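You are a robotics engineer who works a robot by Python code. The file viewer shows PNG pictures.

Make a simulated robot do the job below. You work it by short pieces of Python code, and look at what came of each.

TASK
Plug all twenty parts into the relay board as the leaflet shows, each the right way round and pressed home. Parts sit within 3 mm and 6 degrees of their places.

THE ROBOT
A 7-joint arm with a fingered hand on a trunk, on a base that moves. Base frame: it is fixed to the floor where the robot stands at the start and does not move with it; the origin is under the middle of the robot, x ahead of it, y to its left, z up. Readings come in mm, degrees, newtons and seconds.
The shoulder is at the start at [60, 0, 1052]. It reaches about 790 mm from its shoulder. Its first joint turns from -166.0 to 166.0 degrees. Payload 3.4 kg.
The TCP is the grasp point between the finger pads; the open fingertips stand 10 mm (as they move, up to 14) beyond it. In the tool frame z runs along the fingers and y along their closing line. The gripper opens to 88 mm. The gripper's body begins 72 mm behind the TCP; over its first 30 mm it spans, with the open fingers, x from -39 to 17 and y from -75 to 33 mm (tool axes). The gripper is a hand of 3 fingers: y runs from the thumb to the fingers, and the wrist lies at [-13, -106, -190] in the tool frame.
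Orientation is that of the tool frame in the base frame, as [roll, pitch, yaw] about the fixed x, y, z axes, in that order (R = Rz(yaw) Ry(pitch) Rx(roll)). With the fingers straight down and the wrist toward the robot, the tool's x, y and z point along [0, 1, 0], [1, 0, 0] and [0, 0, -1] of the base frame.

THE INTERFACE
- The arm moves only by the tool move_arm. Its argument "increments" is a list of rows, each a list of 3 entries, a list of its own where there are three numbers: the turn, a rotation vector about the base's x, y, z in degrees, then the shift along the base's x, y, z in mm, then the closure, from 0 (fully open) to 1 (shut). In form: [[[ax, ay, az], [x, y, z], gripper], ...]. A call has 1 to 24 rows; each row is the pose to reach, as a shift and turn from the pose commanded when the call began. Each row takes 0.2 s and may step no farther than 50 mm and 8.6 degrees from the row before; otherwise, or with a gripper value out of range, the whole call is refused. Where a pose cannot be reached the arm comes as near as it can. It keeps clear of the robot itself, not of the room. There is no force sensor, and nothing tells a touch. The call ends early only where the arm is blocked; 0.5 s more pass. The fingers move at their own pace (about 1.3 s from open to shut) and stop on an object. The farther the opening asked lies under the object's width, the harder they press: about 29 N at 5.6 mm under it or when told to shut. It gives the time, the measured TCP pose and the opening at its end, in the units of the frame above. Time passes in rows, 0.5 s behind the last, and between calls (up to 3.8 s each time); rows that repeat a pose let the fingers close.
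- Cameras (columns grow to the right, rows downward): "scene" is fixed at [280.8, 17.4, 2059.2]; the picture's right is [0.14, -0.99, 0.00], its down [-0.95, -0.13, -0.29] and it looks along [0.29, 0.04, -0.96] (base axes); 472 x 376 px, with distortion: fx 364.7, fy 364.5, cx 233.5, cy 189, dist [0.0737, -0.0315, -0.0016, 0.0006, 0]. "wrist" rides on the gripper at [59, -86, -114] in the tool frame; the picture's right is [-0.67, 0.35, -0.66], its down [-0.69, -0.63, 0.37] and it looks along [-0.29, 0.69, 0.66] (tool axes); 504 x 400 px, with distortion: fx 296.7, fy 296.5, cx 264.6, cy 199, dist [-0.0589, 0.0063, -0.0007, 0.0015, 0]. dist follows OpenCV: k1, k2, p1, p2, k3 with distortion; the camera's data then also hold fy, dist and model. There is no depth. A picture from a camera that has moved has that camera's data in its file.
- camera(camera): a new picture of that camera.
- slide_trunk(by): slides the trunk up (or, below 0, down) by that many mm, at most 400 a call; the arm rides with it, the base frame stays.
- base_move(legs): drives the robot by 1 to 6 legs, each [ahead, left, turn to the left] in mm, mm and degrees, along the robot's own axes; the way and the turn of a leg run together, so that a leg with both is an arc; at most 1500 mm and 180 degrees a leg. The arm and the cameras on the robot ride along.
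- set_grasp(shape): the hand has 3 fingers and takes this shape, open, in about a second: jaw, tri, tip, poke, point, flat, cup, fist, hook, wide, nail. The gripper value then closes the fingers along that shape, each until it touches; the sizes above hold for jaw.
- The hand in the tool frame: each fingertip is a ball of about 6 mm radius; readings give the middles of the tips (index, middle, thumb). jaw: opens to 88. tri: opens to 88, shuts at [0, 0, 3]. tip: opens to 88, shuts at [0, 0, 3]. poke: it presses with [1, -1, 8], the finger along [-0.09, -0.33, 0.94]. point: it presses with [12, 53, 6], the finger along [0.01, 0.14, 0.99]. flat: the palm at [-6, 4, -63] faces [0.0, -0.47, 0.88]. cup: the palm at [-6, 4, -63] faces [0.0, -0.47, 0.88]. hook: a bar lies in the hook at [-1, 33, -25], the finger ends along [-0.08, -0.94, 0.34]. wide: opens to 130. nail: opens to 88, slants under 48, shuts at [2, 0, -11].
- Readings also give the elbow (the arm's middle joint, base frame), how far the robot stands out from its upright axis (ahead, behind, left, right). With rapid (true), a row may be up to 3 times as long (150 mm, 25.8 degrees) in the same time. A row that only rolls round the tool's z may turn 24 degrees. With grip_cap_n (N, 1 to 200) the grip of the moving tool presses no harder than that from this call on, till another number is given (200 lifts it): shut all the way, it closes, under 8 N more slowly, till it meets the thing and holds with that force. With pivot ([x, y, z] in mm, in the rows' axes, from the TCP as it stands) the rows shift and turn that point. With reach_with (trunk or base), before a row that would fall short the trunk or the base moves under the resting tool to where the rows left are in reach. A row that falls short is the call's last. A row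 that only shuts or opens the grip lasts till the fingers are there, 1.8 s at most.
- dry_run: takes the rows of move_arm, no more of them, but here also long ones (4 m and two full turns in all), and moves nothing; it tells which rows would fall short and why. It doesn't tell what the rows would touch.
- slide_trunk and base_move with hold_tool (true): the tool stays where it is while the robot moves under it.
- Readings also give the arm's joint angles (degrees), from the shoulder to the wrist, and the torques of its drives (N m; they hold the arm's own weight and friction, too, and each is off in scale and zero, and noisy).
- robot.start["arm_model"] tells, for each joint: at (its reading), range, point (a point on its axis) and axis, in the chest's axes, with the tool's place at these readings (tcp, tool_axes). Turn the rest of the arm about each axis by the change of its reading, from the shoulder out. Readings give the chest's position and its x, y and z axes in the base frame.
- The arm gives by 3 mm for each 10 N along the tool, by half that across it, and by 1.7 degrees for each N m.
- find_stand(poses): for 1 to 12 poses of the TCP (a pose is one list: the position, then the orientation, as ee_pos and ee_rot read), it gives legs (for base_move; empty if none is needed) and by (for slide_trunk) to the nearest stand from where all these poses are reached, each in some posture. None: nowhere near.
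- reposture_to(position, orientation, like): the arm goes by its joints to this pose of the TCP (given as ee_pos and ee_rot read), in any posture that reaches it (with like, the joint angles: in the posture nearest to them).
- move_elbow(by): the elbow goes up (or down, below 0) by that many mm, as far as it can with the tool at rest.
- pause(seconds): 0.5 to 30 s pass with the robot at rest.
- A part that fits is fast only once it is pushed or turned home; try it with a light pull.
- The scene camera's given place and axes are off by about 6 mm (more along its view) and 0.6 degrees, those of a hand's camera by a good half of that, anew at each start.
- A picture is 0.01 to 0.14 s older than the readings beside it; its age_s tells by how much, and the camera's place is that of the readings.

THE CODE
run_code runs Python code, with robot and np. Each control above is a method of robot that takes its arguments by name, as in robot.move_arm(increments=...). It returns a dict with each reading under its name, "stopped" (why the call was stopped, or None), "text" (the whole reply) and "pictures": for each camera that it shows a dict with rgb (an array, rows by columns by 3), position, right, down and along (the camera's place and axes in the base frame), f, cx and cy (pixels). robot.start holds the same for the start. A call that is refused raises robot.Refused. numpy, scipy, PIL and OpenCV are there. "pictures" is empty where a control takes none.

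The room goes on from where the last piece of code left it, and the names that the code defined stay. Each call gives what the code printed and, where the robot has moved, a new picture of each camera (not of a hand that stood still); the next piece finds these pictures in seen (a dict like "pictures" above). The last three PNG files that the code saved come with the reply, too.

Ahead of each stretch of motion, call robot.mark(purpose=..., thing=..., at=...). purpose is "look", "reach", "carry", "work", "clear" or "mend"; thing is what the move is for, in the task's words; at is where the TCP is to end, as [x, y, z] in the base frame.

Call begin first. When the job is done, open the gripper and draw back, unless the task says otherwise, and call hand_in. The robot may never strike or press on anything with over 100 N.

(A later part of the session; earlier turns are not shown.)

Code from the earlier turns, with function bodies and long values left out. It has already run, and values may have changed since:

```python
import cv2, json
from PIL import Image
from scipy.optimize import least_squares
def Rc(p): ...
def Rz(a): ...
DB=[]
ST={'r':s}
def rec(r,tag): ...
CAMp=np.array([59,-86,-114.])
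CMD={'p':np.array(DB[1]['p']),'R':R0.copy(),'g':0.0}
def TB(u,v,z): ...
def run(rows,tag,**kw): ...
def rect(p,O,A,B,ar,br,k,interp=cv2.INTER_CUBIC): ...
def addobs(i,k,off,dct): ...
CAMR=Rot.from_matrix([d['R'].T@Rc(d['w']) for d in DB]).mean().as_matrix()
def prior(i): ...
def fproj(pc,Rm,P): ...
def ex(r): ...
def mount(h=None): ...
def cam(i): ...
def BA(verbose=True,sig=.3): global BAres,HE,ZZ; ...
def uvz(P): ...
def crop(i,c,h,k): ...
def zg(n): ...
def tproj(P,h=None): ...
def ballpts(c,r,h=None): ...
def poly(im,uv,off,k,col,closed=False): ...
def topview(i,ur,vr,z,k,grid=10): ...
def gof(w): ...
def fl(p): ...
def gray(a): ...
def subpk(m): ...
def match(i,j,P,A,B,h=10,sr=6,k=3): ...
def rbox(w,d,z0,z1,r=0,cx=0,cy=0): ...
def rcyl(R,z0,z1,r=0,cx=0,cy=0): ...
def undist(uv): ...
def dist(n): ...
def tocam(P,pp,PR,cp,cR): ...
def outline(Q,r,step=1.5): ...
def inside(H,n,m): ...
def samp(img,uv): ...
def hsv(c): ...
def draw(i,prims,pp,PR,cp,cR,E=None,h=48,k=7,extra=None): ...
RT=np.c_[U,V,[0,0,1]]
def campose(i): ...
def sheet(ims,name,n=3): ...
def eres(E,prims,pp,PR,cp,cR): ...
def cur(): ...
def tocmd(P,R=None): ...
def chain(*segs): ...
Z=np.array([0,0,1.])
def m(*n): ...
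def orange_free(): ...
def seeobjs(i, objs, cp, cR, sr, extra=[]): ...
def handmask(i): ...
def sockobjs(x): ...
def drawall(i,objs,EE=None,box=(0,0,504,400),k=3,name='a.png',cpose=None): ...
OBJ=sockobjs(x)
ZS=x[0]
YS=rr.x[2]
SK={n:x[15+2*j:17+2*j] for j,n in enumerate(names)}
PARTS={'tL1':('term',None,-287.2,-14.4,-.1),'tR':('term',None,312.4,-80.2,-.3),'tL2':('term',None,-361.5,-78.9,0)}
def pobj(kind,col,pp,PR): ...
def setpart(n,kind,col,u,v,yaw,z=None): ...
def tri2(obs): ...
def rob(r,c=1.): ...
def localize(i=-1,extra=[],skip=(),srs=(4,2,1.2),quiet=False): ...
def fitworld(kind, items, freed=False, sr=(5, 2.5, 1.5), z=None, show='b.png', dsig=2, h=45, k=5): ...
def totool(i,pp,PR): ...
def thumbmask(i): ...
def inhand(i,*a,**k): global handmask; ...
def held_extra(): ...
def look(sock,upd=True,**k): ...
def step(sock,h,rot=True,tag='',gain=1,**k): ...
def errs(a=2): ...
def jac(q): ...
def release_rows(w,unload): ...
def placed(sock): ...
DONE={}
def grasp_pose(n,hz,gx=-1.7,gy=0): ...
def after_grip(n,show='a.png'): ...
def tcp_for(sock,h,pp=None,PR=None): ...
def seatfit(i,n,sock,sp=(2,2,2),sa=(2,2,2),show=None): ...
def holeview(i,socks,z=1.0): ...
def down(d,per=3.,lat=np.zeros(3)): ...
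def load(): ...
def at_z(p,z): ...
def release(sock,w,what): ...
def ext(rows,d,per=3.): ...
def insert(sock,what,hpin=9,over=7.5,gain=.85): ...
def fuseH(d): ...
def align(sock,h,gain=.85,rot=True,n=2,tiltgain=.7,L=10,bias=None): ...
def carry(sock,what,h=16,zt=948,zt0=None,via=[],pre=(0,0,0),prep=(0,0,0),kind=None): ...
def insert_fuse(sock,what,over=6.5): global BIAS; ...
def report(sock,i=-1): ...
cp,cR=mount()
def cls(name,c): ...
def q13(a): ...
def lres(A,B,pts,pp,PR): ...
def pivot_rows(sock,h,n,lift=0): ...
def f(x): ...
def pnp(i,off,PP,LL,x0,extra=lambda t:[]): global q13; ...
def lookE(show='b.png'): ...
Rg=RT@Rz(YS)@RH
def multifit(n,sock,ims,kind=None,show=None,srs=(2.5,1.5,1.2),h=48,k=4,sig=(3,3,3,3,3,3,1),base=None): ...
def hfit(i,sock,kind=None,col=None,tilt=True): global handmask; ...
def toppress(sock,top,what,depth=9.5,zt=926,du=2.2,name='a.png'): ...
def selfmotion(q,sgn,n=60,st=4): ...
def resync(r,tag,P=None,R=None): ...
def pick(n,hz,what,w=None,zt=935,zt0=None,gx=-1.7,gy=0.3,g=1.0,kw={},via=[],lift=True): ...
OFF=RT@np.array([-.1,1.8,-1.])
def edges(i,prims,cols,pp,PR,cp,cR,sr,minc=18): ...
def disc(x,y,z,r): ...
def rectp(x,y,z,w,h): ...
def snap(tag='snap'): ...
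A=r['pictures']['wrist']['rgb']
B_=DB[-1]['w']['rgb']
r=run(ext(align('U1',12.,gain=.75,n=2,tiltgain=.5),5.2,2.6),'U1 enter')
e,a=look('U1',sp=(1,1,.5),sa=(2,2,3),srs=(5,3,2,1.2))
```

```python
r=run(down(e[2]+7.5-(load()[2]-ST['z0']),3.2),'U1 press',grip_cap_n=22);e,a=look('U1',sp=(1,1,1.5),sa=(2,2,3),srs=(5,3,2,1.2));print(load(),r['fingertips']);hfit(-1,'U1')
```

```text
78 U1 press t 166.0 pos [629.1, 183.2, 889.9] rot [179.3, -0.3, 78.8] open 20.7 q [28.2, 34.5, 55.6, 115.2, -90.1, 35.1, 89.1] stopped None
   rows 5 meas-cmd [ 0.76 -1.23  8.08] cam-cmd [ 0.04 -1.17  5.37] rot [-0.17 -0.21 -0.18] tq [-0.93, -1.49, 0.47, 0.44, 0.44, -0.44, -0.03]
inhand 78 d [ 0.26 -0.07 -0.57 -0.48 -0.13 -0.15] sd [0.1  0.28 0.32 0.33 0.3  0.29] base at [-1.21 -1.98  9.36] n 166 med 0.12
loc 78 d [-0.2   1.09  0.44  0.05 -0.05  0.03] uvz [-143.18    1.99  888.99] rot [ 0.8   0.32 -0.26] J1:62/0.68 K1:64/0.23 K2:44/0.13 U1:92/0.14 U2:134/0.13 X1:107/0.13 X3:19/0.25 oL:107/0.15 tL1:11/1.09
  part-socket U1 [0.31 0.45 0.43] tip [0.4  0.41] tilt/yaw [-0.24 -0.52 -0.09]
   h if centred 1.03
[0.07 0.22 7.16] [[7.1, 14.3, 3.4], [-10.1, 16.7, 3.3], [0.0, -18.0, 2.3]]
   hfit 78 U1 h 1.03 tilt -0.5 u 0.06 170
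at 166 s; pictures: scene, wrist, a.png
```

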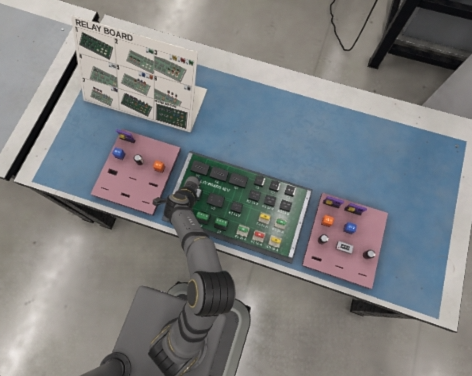

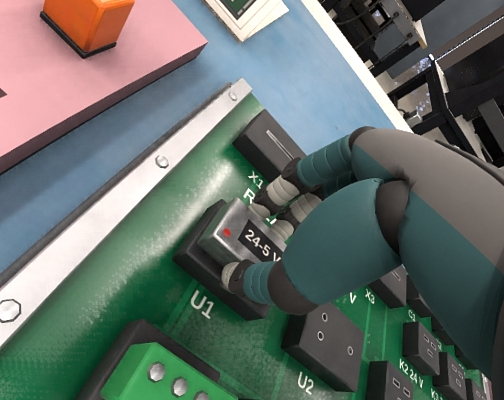

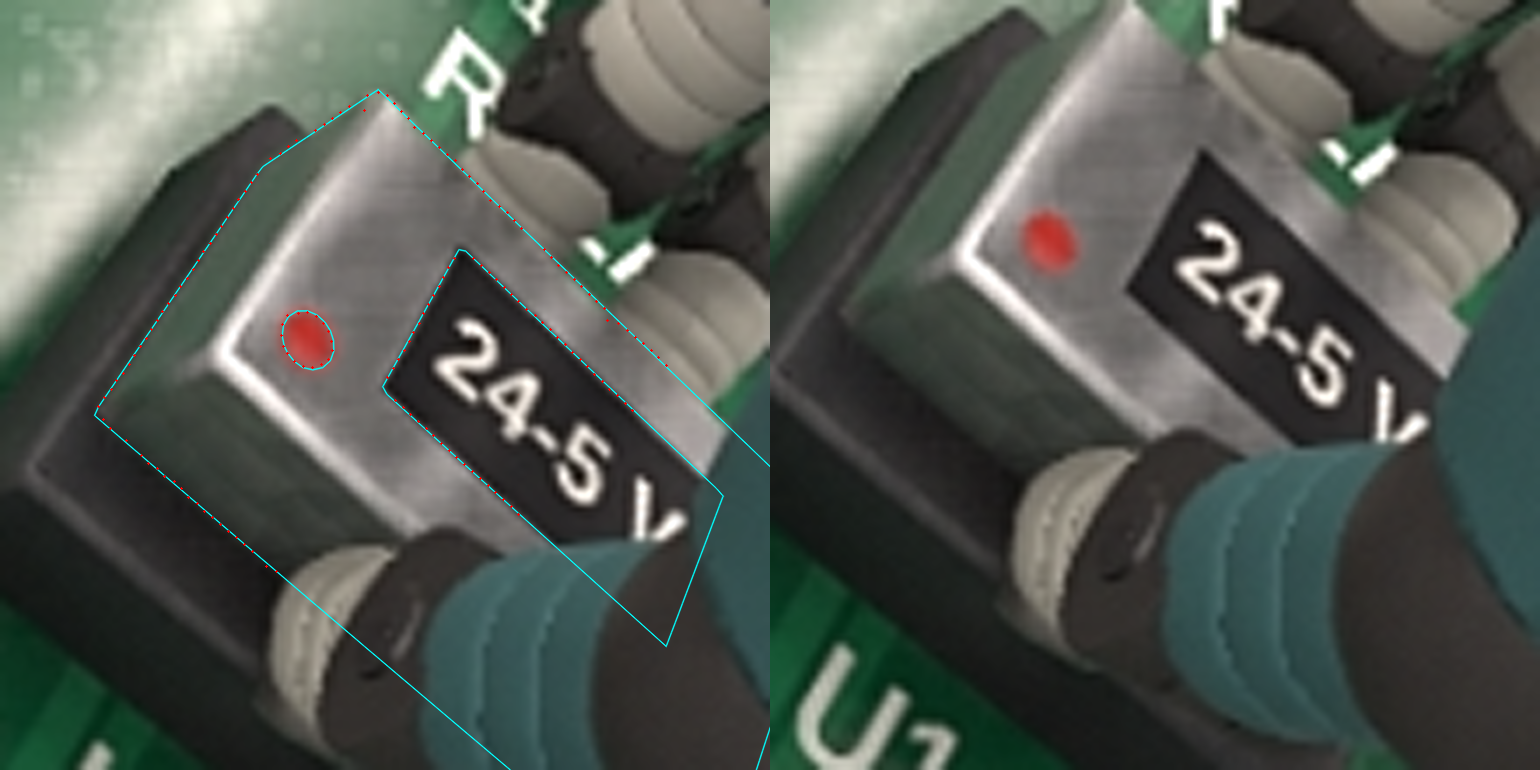

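```python
def repress(sock,w,top,what,depth=9.5,du=0.,rise=None):
    un=max(1.,load()[2]+.7);placed(sock);c=CMD['p']
    P=TB(SK[sock][0]+du,SK[sock][1],ZS+top+8.7)-Rg@[-1.3,-.4,0];robot.mark(purpose='work',thing=what,at=fl(P));G=P-RT@[.2,.6,-.2]
    rows=chain(*release_rows(w,un),([G+Z*4],Rg,None,dict(v0=9,v1=9,vmax=12)),(None,None,1.0,{}))
    rows=ext(rows,4+depth,3.4)
    t=robot.dry_run(increments=rows)['text'];assert t.startswith('every row'),t
    r=run(rows,sock+' top press',grip_cap_n=8);print(r['fingertips']);localize(-1,skip=[DONE[sock]]);print('load',load())
    kind,col=PARTS[DONE[sock]][:2];x=hfit(-1,sock,kind,col);i=len(DB)-1
    Image.fromarray(draw(i,pobj(kind,col,0,0)[0],*totool(i,TB(*SK[sock],ZS+.1),RT@Rz(YS)),cp,cR,h=55,k=7)).save('a.png');return x
cp,cR=mount()
x=repress('U1',39,15.,'converter U1')
```

```text
79 U1 top press t 170.9 pos [626.5, 186.6, 905.0] rot [179.6, -0.3, 79.7] open 0.0 q [30.5, 33.0, 58.6, 115.0, -85.4, 35.5, 84.4] stopped None
   rows 9 meas-cmd [ 0.3   1.16 11.44] cam-cmd [-0.44  0.58 10.14] rot [ 0.22 -0.45  0.42] tq [0.65, 0.22, -2.19, 2.92, 0.94, 0.53, -0.24]
[[3.5, 1.2, 3.3], [-10.1, 0.6, 2.9], [-1.5, -5.3, 1.9]]
loc 79 d [-0.3   1.02 -0.56  0.   -0.17 -0.1 ] uvz [-145.63   -1.23  903.79] rot [0.49 0.32 0.47] C1:11/0.10 J1:59/0.38 J2:20/0.16 K1:55/0.24 K2:57/0.17 K3:15/0.11 U1:75/0.08 U2:126/0.22 X1:93/0.16 X3:17/0.35 oL:137/0.17 tL1:17/0.79
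load [-1.78 -0.71 10.23]
   hfit 79 U1 h 0.24 tilt 0.2 u 0.14 150
at 171 s; pictures: scene, wrist, a.png
```

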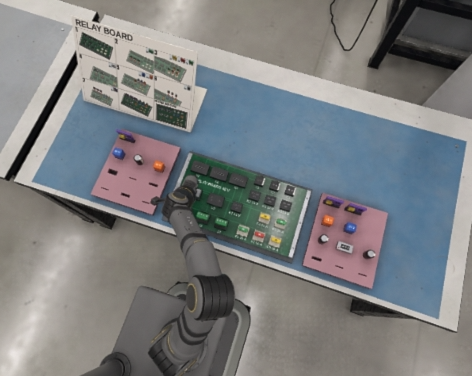

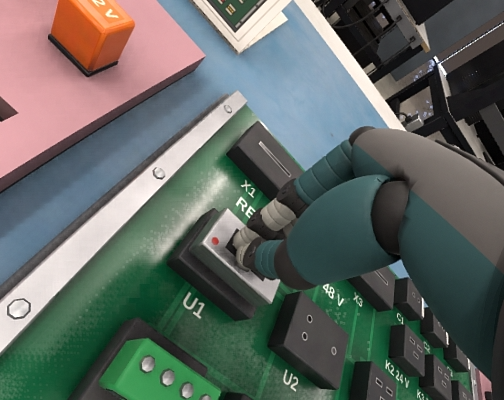

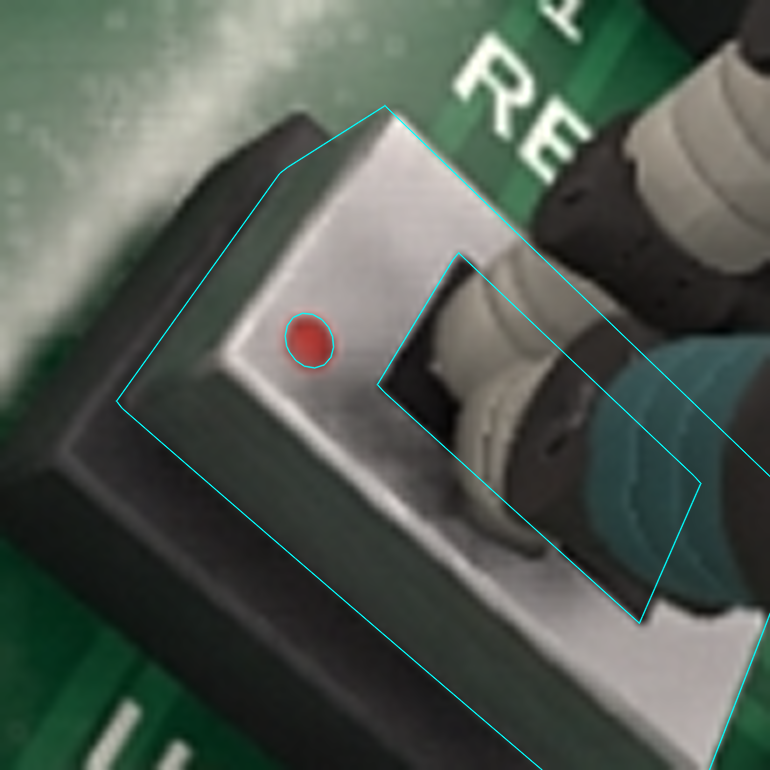

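```python
k_,c_,u_,v_,y_=PARTS['dR'];setpart('dR','dc2',c_,u_,v_,y_);print(PARTS['dR'],OFF@RT)
OFF=RT@[-.1,1.2,-1.4]
pick('dR',12.5,'converter U2',w=41,zt=935,zt0=925,kw=dict(grip_cap_n=14));print(load())
```

```text
('dc2', None, 387.3, -15.6, 0) [-0.1  1.8 -1. ]
80 grip dR t 177.0 pos [510.3, -334.3, 874.8] rot [-179.9, -0.1, 79.4] open 22.4 q [85.4, 78.6, 75.6, 64.8, -55.1, 49.0, -31.2] stopped None
   rows 19 meas-cmd [-1.29 -2.48  1.  ] cam-cmd [-0.15 -1.45 -0.49] rot [0.12 0.08 0.12] tq [0.86, -11.86, 4.96, -1.25, 0.17, -0.07, 0.06]
[[5.4, 18.4, 2.4], [-9.1, 17.3, 3.3], [0.5, -16.9, 2.4]]
loc 80 d [ 1.22  0.92 -0.76 -0.    0.07  0.06] uvz [386.63 -16.41 873.29] rot [-0.09  0.08  0.36] cR1:124/0.40 cR2:87/0.23 oR:117/0.22 bR:42/0.36
H0 [-0.69  0.83 13.39]
inhand 80 d [ 0.67 -1.39  0.13 -0.58 -1.24  3.15] sd [0.09 0.22 0.26 0.36 0.28 0.25] base at [-0.29 -0.5  13.5 ] n 144 med 0.1
[ 0.93  0.69 -0.51]
at 177 s; pictures: scene, wrist, c.png
```

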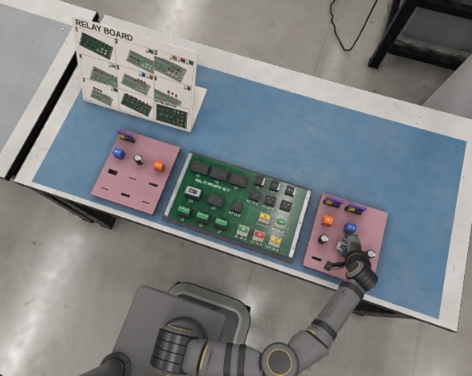

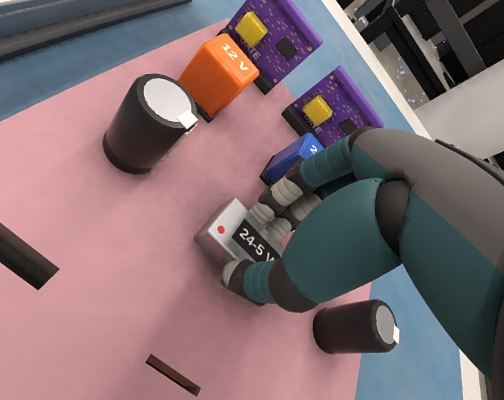

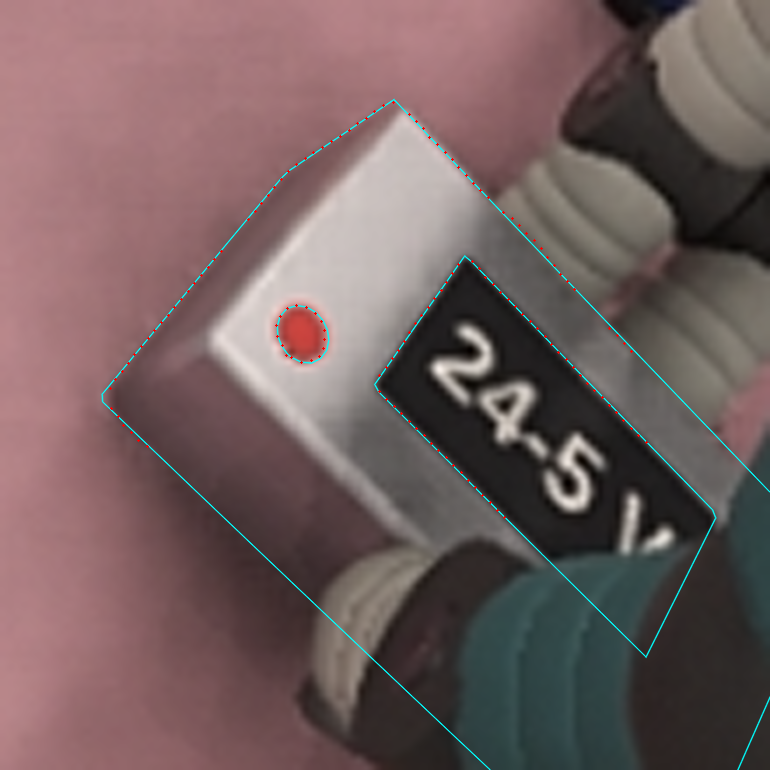

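```python
e,a=carry('U2','converter U2',h=15,zt=943,zt0=940,pre=(0,0,2));print(load(),ST['r']['fingertips'])
```

```text
81 hover U2 t 181.3 pos [611.9, 106.8, 907.5] rot [-179.7, -0.2, 81.5] open 22.5 q [47.0, 27.9, 60.3, 119.4, -77.2, 24.1, 67.4] stopped None
   rows 16 meas-cmd [-0.84  1.37 -0.36] cam-cmd [-0.18  0.18 -0.59] rot [ 0.15  0.2  -0.01] tq [0.32, -5.61, 2.29, -4.09, -0.19, -0.28, 0.01]
inhand 81 d [-0.19 -0.54 -0.46 -0.43 -1.83  2.3 ] sd [0.09 0.22 0.27 0.35 0.28 0.27] base at [-0.58 -1.07 13.03] n 157 med 0.12
loc 81 d [-0.09  1.04  0.53 -0.08 -0.05  0.03] uvz [-64.4    0.18 907.91] rot [-0.2   0.12  2.44] C2:18/0.25 C3:15/0.25 F4:22/0.22 J1:62/0.18 J2:60/0.14 J3:42/0.24 K1:104/0.33 K2:33/0.15 K3:70/0.14 K4:24/0.09 U1:153/0.47 U2:92/0.58 X1:180/0.12 X2:108/0.10 tL2:30/0.41 dL:117/0.44
  part-socket U2 [-1.46 -0.56 15.72] tip [-1.15 -0.5 ] tilt/yaw [ 0.38 -1.78 -2.2 ]
   h if centred 14.15
[-1.68 -0.93  0.06] [[5.1, 17.5, 3.5], [-9.8, 16.7, 3.2], [0.5, -16.9, 2.4]]
at 181 s; pictures: scene, wrist, a.png
```

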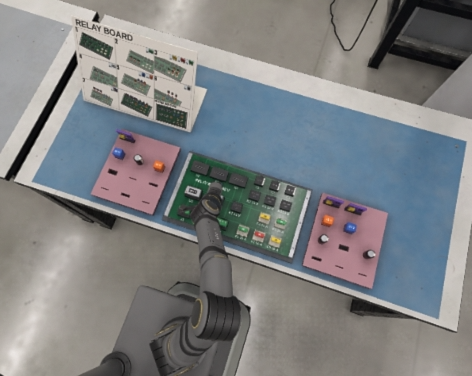

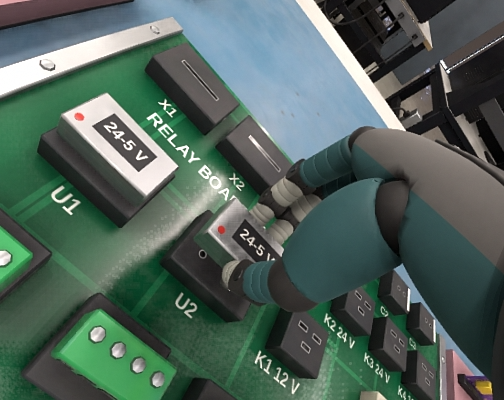

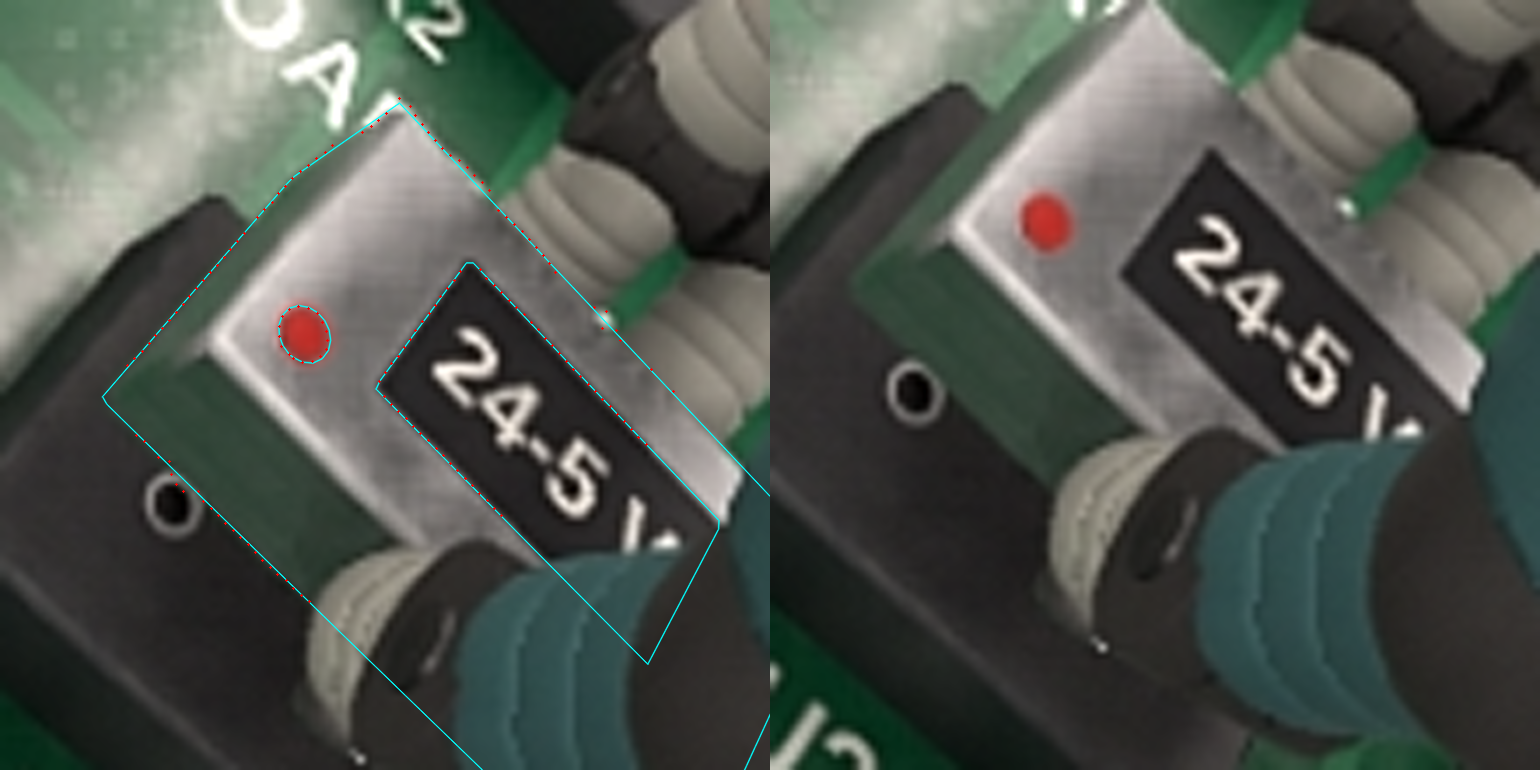

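```python
EE=localize(-1,held_extra(),srs=(6,4,2,1.2));report('U2');drawall(81,{n:OBJ[n] for n in EE},EE,box=(0,20,400,400),k=4)
for s in ['U1','U2','K1','X1','X2']:
    print(s,[ (np.round(P.min(0),1),np.round(P.max(0),1),r) for P,r in OBJ[s][0]])
```

```text
loc 81 d [-0.09  1.08  0.58 -0.07 -0.03  0.03] uvz [-64.44   0.18 907.96] rot [-0.22  0.13  2.44] C2:18/0.24 C3:15/0.23 F4:21/0.22 J1:60/0.17 J2:61/0.14 J3:43/0.24 K1:103/0.33 K2:33/0.15 K3:69/0.12 K4:24/0.09 U1:154/0.45 U2:89/0.60 X1:179/0.11 X2:108/0.10 tL2:29/0.39 dL:117/0.43
  part-socket U2 [-1.5  -0.57 15.77] tip [-1.18 -0.51] tilt/yaw [ 0.35 -1.78 -2.2 ]
   h if centred 14.16
U1 [(array([-26.5, -19. , -15.1]), array([26.5, 19. ,  0. ]), 0)]
U2 [(array([-26.5, -19. , -15.1]), array([26.5, 19. ,  0. ]), 0)]
K1 [(array([-17.7, -15.6, -15.1]), array([17.7, 15.6,  0. ]), 0)]
X1 [(array([-29.6, -19.4, -15.1]), array([29.6, 19.4,  0. ]), 0)]
X2 [(array([-29.6, -19.4, -15.1]), array([29.6, 19.4,  0. ]), 0)]
at 181 s; pictures: a.png
```

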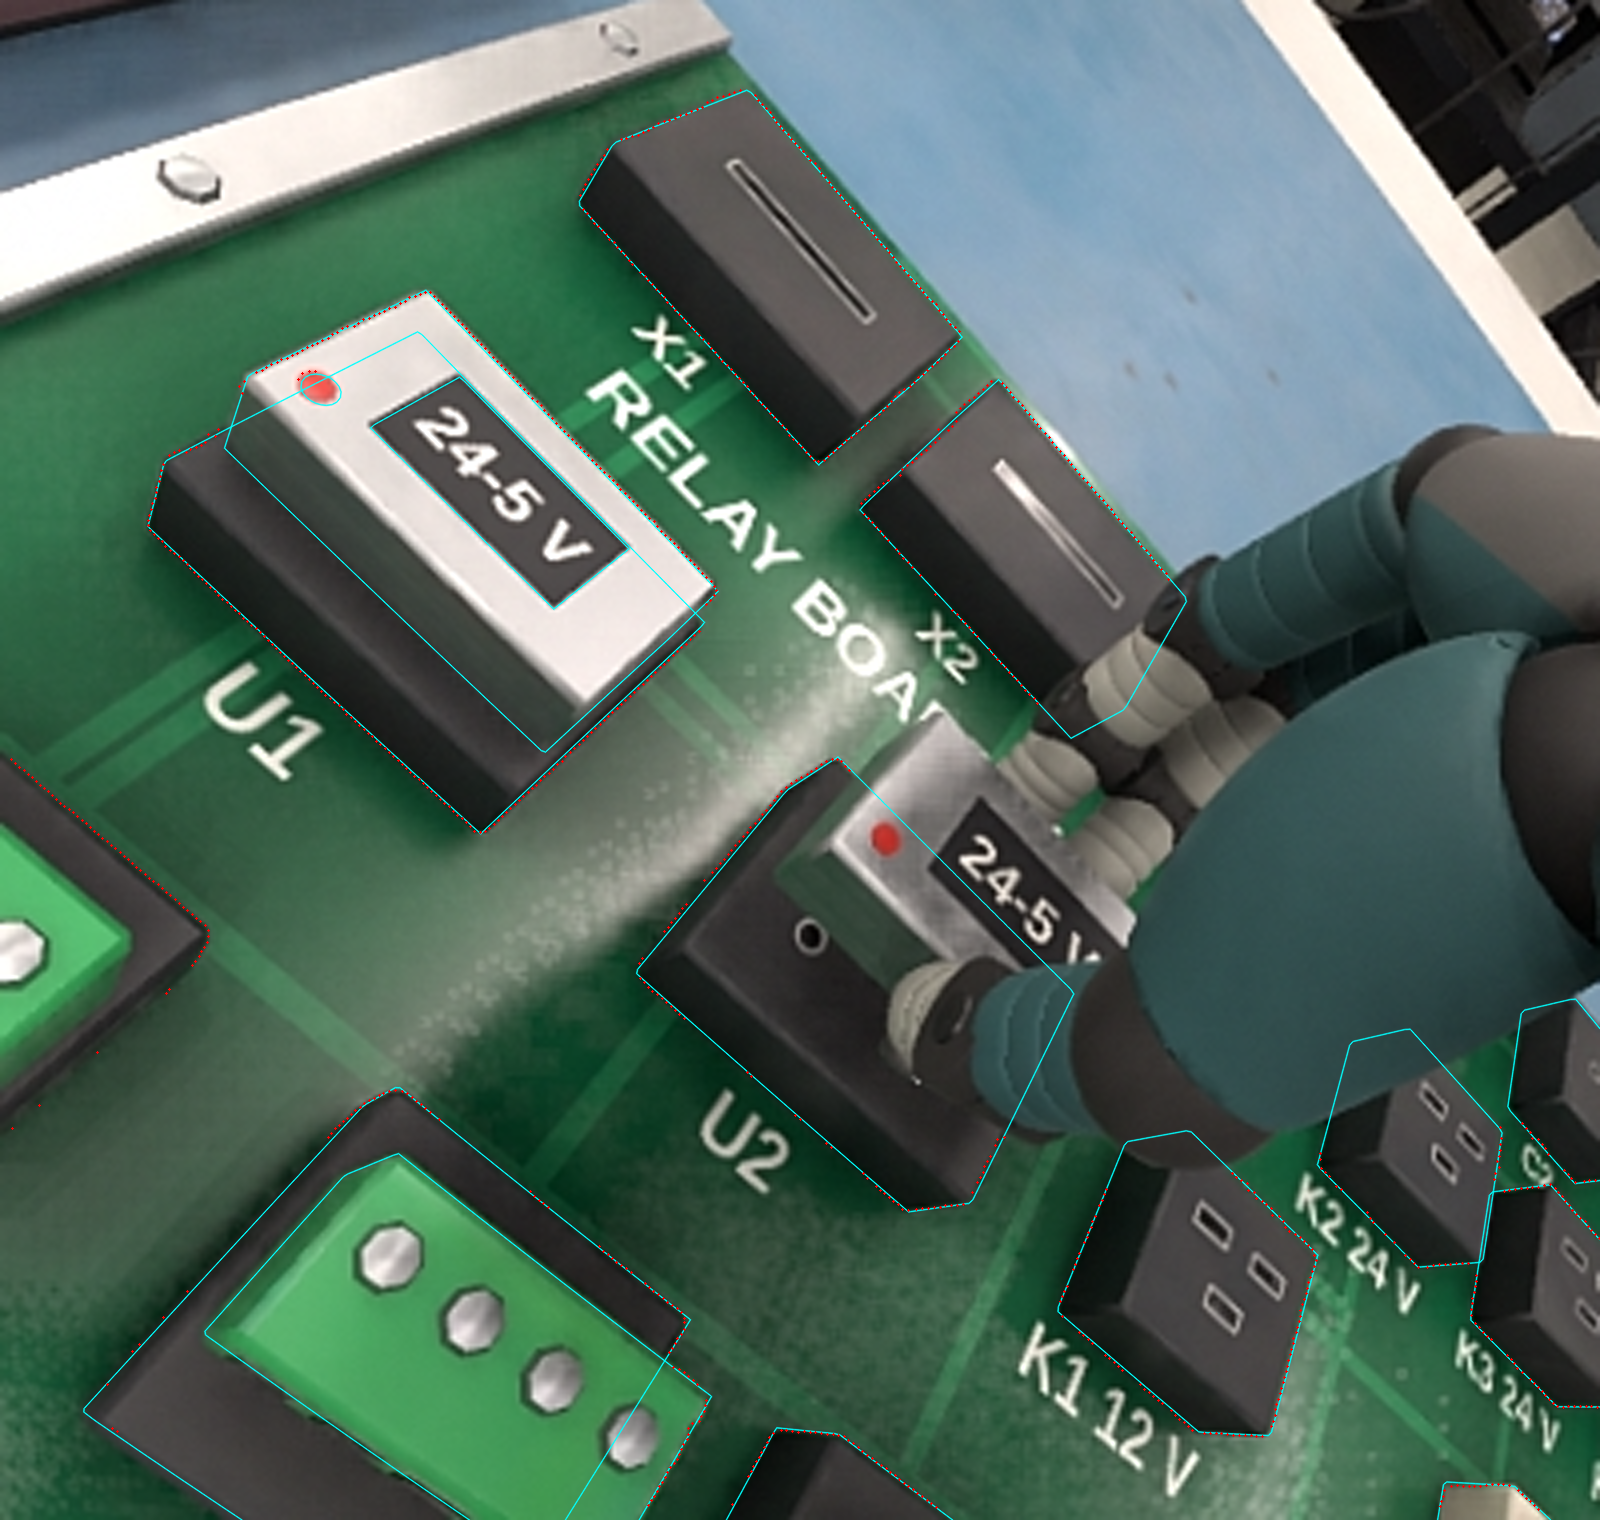

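```python
def enter(sock,what,h=12.,d=5.2,gain=.75,tg=.6,n=2,**k):
    ST['z0']=load()[2];robot.mark(purpose='work',thing=what,at=fl(tcp_for(sock,0)[0]))
    rows=ext(align(sock,h,gain=gain,n=n,tiltgain=tg),d,2.6)
    r=run(rows,sock+' enter',**k);e,a=look(sock,sp=(1,1,.5),sa=(2,2,3),srs=(4,2,1.2));print(load(),r['fingertips']);return e,a
def press(sock,e,over=8.,**k):
    r=run(down(e[2]+over-(load()[2]-ST['z0']),3.2),sock+' press',**k);e,a=look(sock,sp=(1,1,1.5),sa=(2,2,3),srs=(5,3,2,1.2));print(load(),r['fingertips']);hfit(-1,sock);return e,a
e,a=enter('U2','converter U2')
```

```text
82 U2 enter t 182.5 pos [613.9, 105.0, 901.2] rot [-179.9, -1.4, 83.9] open 22.5 q [47.6, 29.7, 59.3, 119.4, -78.5, 21.3, 65.5] stopped None
   rows 4 meas-cmd [0.57 1.06 2.31] cam-cmd [-0.76  1.31 -0.6 ] rot [ 0.22 -0.16  0.19] tq [0.03, -5.09, 1.48, -3.07, -0.14, 0.04, 0.03]
inhand 82 d [-0.14 -0.28 -0.55  0.92 -0.7  -2.95] sd [0.09 0.21 0.26 0.33 0.27 0.25] base at [-0.9  -1.47 12.45] n 175 med 0.11
loc 82 d [-0.02  0.9   0.55 -0.04 -0.06 -0.01] uvz [-63.4    1.47 900.29] rot [-0.11  1.31  4.78] C2:23/0.20 J1:62/0.23 J2:95/0.30 J3:35/0.32 K1:116/0.38 K2:57/0.12 K3:55/0.13 K4:10/0.13 U1:156/0.37 U2:95/0.43 X1:165/0.17 X2:106/0.20 tL2:33/0.30 dL:127/0.48
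  part-socket U2 [-0.32  0.39  8.67] tip [-0.09  0.34] tilt/yaw [-0.32 -1.33  3.11]
   h if centred 8.91
[-2.03 -0.5   1.4 ] [[5.1, 17.5, 3.5], [-9.4, 17.4, 3.3], [-1.0, -16.7, 2.9]]
at 183 s; pictures: scene, wrist, a.png
```

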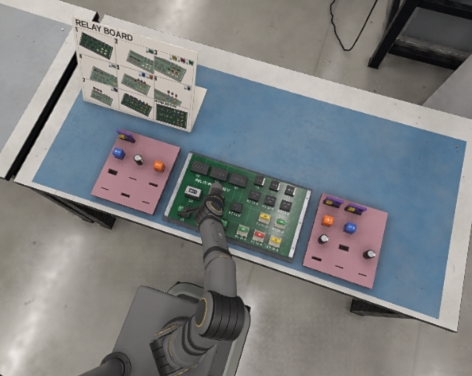

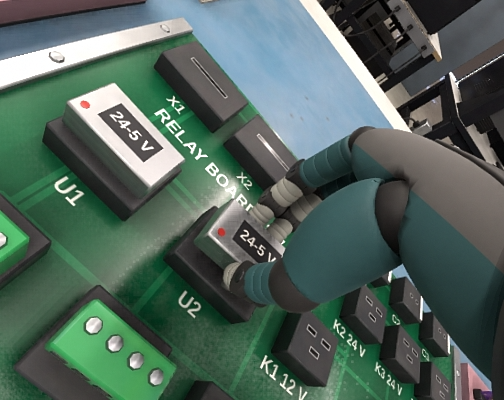

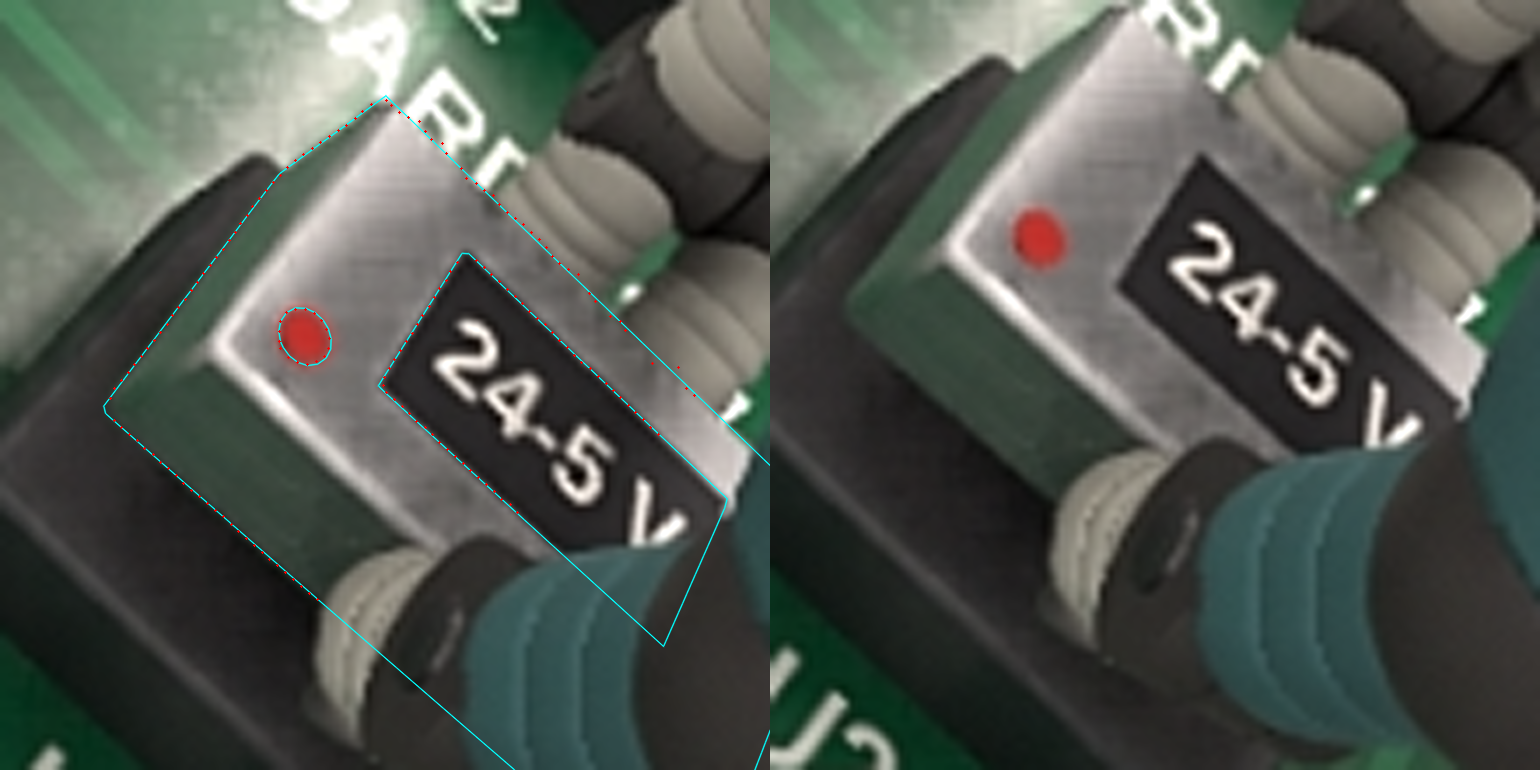

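```python
r=run(align('U2',e[2]-.6,gain=1.,n=2,tiltgain=.6),'U2 settle');e,a=look('U2',sp=(1,1,.5),sa=(2,2,3),srs=(4,2,1.2));print(load(),r['fingertips'])
```

```text
83 U2 settle t 183.4 pos [614.1, 104.1, 900.0] rot [-179.8, -2.0, 80.6] open 22.5 q [45.9, 28.8, 57.7, 119.6, -79.6, 21.9, 70.5] stopped None
   rows 2 meas-cmd [0.71 0.76 1.7 ] cam-cmd [-0.81  1.41  0.92] rot [0.08 0.18 0.01] tq [0.04, -5.91, 1.43, -3.36, -0.22, 0.09, 0.02]
inhand 83 d [ 0.15 -0.36 -0.23  0.26  1.36 -0.14] sd [0.09 0.21 0.27 0.33 0.28 0.26] base at [-0.52 -1.87 12.23] n 174 med 0.12
loc 83 d [-0.64  0.73 -0.59 -0.03 -0.09  0.08] uvz [-62.46   1.13 899.03] rot [-0.16  1.99  1.61] F4:27/0.26 J1:56/0.16 J2:86/0.27 J3:39/0.31 K1:102/0.25 K2:43/0.20 K3:56/0.17 K4:19/0.26 U1:157/0.50 U2:103/0.43 X1:166/0.12 X2:110/0.13 tL2:29/0.55 dL:127/0.46
  part-socket U2 [ 0.04 -0.41  7.63] tip [-0.08 -0.54] tilt/yaw [-0.74  0.71  0.1 ]
   h if centred 7.20
[-1.66 -1.01  0.72] [[5.1, 17.5, 3.5], [-9.4, 17.4, 3.3], [-1.0, -16.7, 2.9]]
at 183 s; pictures: scene, wrist, a.png
```

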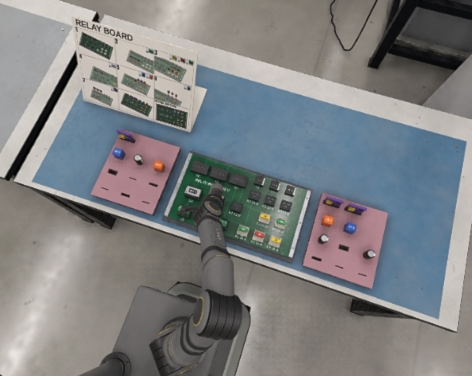

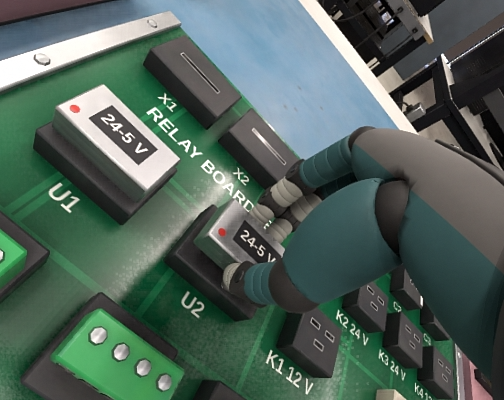

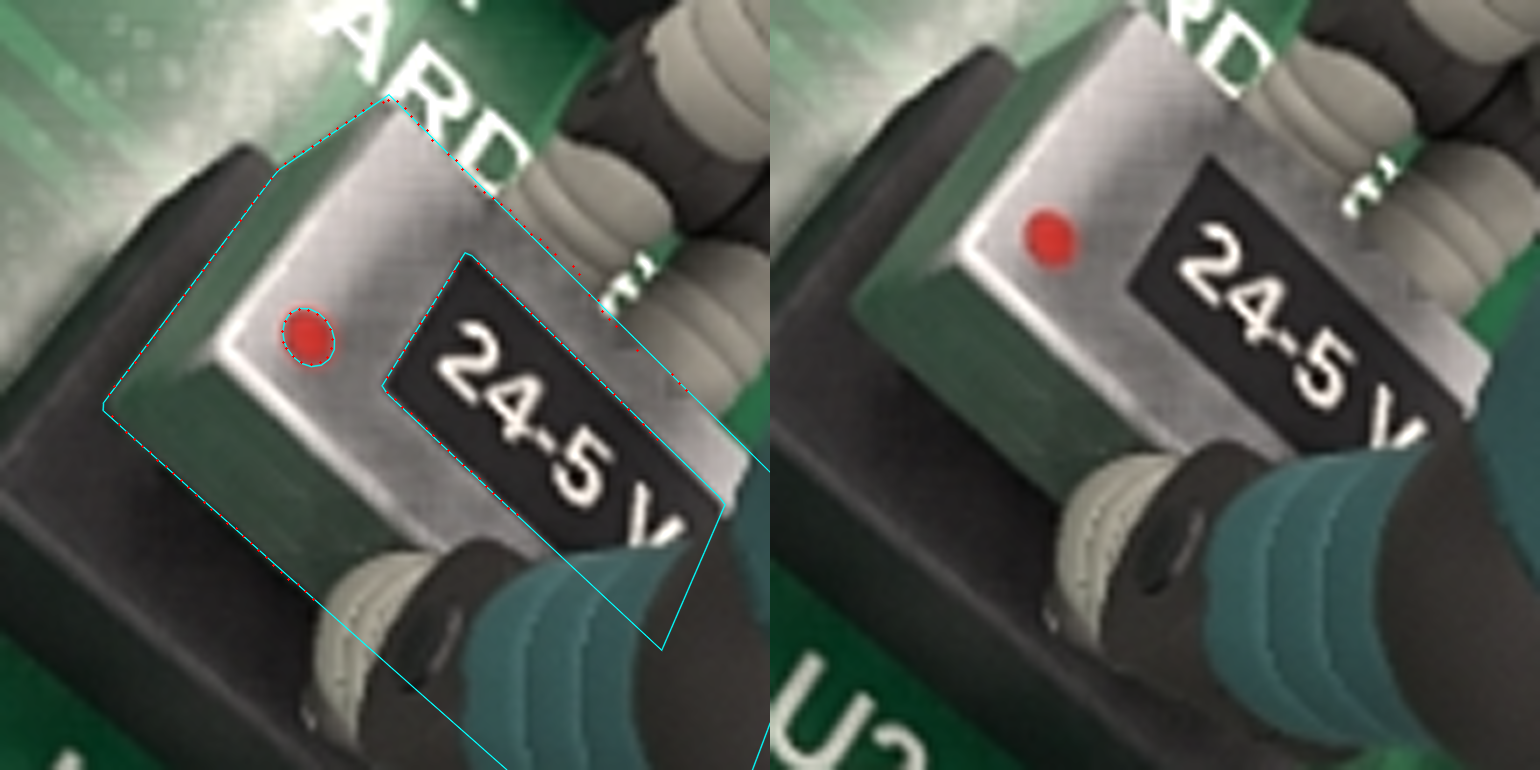

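```python
e,a=press('U2',e,over=8.5,grip_cap_n=22)
```

```text
84 U2 press t 184.8 pos [612.7, 104.0, 891.5] rot [179.7, -2.1, 80.7] open 21.8 q [43.6, 29.9, 55.2, 119.9, -86.0, 21.3, 76.6] stopped None
   rows 5 meas-cmd [-0.69  0.66  8.7 ] cam-cmd [-0.29  0.5   5.5 ] rot [ 0.1  -0.32  0.09] tq [-0.55, -0.7, -0.58, 0.94, 0.25, 0.38, -0.08]
inhand 84 d [ 0.04 -0.49 -2.22 -0.5  -1.2  -0.05] sd [0.1  0.27 0.32 0.33 0.28 0.27] base at [-0.68 -2.27 10.01] n 164 med 0.09
loc 84 d [ 0.25  1.34 -0.11 -0.1  -0.15  0.03] uvz [-62.63   1.55 889.79] rot [0.45 1.93 1.57] F4:19/0.17 J1:48/0.16 J2:76/0.16 J3:36/0.22 K1:109/0.29 K2:34/0.25 K3:42/0.23 U1:141/0.45 U2:95/0.36 X1:181/0.18 X2:117/0.15 tL2:15/0.49 dL:140/0.25
  part-socket U2 [ 0.11 -0.28  0.58] tip [ 0.2  -0.21] tilt/yaw [ 0.41 -0.52  0.08]
   h if centred 0.37
[-1.84 -0.59  6.99] [[5.6, 15.8, 2.9], [-9.1, 16.2, 1.9], [-1.1, -17.9, 2.2]]
   hfit 84 U2 h 0.15 tilt -0.4 u 0.19 165
at 185 s; pictures: scene, wrist, a.png
```

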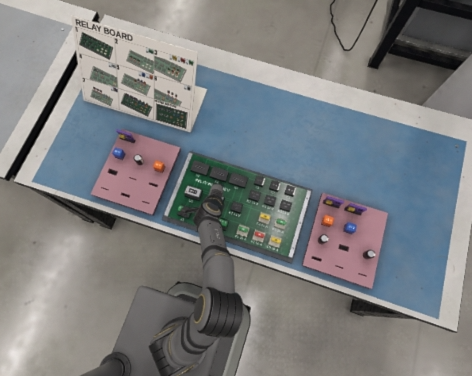

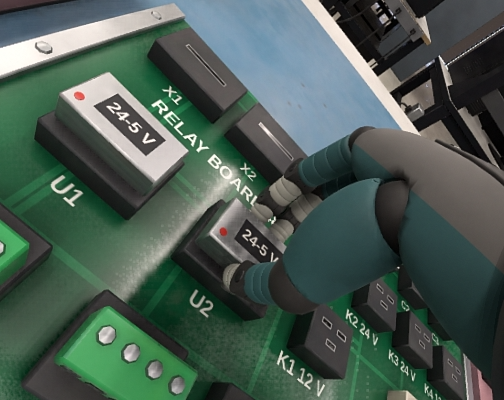

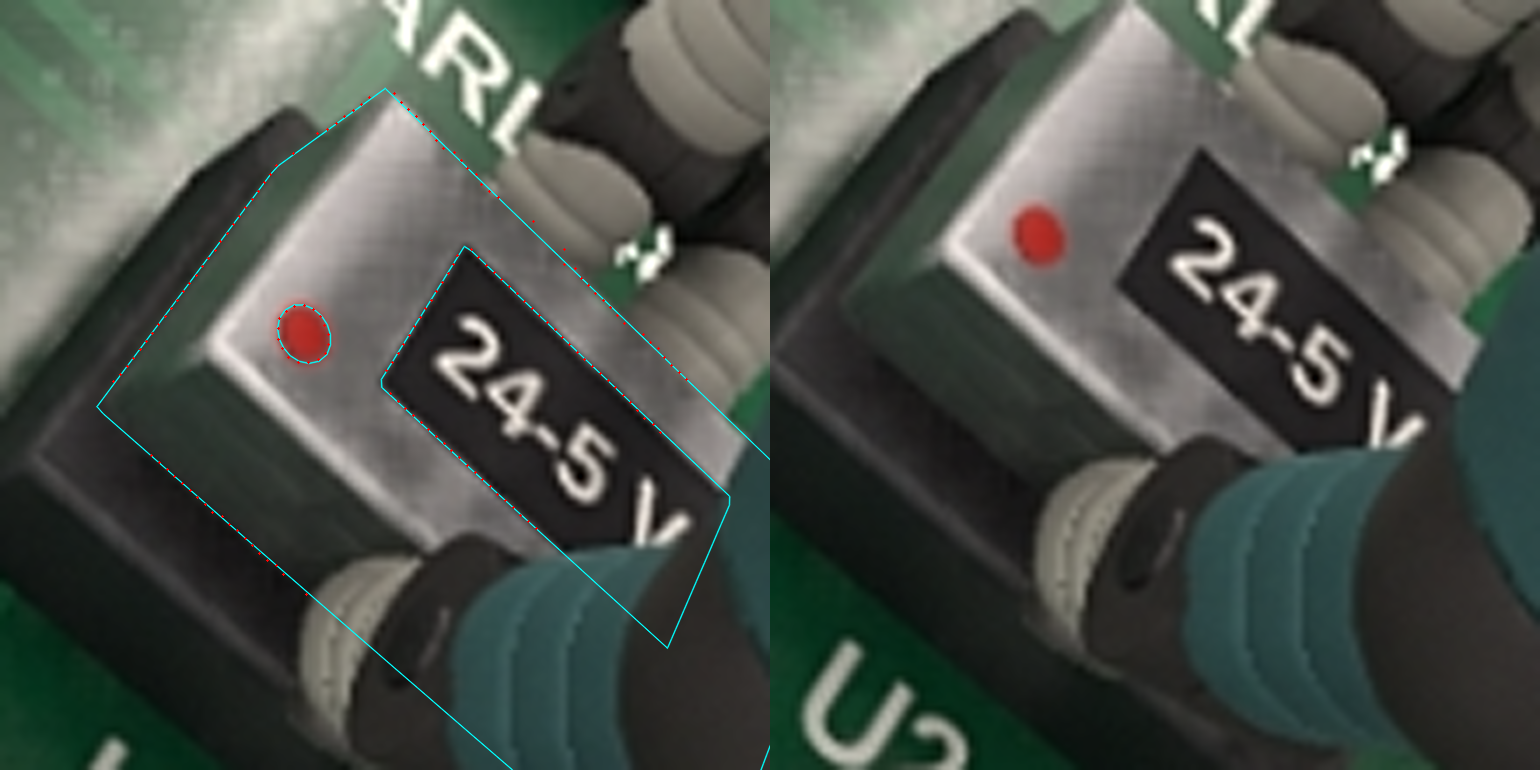

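```python
def relfit(i,sock,kind,col=None,swell=True,cent=(.15,.05)):
    # fit socket and part in one picture: common shift t, part height h, socket swell
    i=i%len(DB);pr,co,_,_=pobj(kind,col,0,0);spr,sco,sp_,sR=OBJ[sock];c_=campose(i);x=np.zeros(9)
    ps=lambda x:(TB(SK[sock][0]+x[0]+x[4],SK[sock][1]+x[1]+x[5],ZS+x[2]+x[3]),RT@ex([0,x[6],0])@Rz(YS));ss=lambda x:(sp_+RT@x[:3],sR)
    global handmask
    for sr in (3,1.5,1.2):
        Es=edges(i,spr,sco,*ss(x),*c_,sr);Q=tocam(np.vstack([P for P,r in pr]),*ps(x),*c_);Es=Es[~inside(outline(Q,1)[3],Es[:,1:3],2)]
        sv=handmask;handmask=thumbmask
        try: E=edges(i,pr,co,*ps(x),*c_,sr)
        finally: handmask=sv
        c=.3*sr+.1
        r=least_squares(lambda x:np.r_[x/[1,1,.5,5,cent[0],cent[1],2,.15,.1],rob((eres(E,pr,*ps(x),*c_)+x[8])/c)*c/.7,rob((eres(Es,spr,*ss(x),*c_)+x[7])/c)*c/.7],x,max_nfev=20);x=r.x
    print('relfit',i,sock,'h %.2f'%x[3],'shift',x[:3],'du %.2f tilt %.1f swell %.2f %.2f'%(x[4],x[6],x[7],x[8]),len(E),len(Es));return x
for i,s in [(78,'U1'),(79,'U1'),(81,'U1'),(84,'U1'),(84,'U2')]: relfit(i,s,'dc2');hfit(i,s,'dc2')
ims=[crop(i,(225,240),60,7)[0] for i in (78,84)];Image.fromarray(np.hstack(ims)).save('a.png')
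```

```text
relfit 78 U1 h 0.90 shift [ 0.02  0.13 -0.03] du 0.08 tilt -0.4 swell 0.07 -0.09 167 91
   hfit 78 U1 h 1.03 tilt -0.5 u 0.06 170
relfit 79 U1 h 0.29 shift [-0.01 -0.01 -0.04] du 0.14 tilt 0.3 swell 0.02 0.02 151 74
   hfit 79 U1 h 0.24 tilt 0.2 u 0.14 150
relfit 81 U1 h 0.46 shift [ 0.22 -0.12 -0.03] du -0.06 tilt -0.3 swell 0.13 0.02 213 124
   hfit 81 U1 h 0.25 tilt -0.1 u 0.04 230
relfit 84 U1 h 0.33 shift [ 0.51 -0.01 -0.28] du -0.19 tilt -0.2 swell 0.10 0.07 312 165
   hfit 84 U1 h 0.02 tilt -0.1 u 0.23 321
relfit 84 U2 h 0.32 shift [-0.2  -0.25  0.12] du 0.28 tilt -0.4 swell 0.02 0.01 163 93
   hfit 84 U2 h 0.15 tilt -0.4 u 0.19 165
at 185 s; pictures: a.png
```

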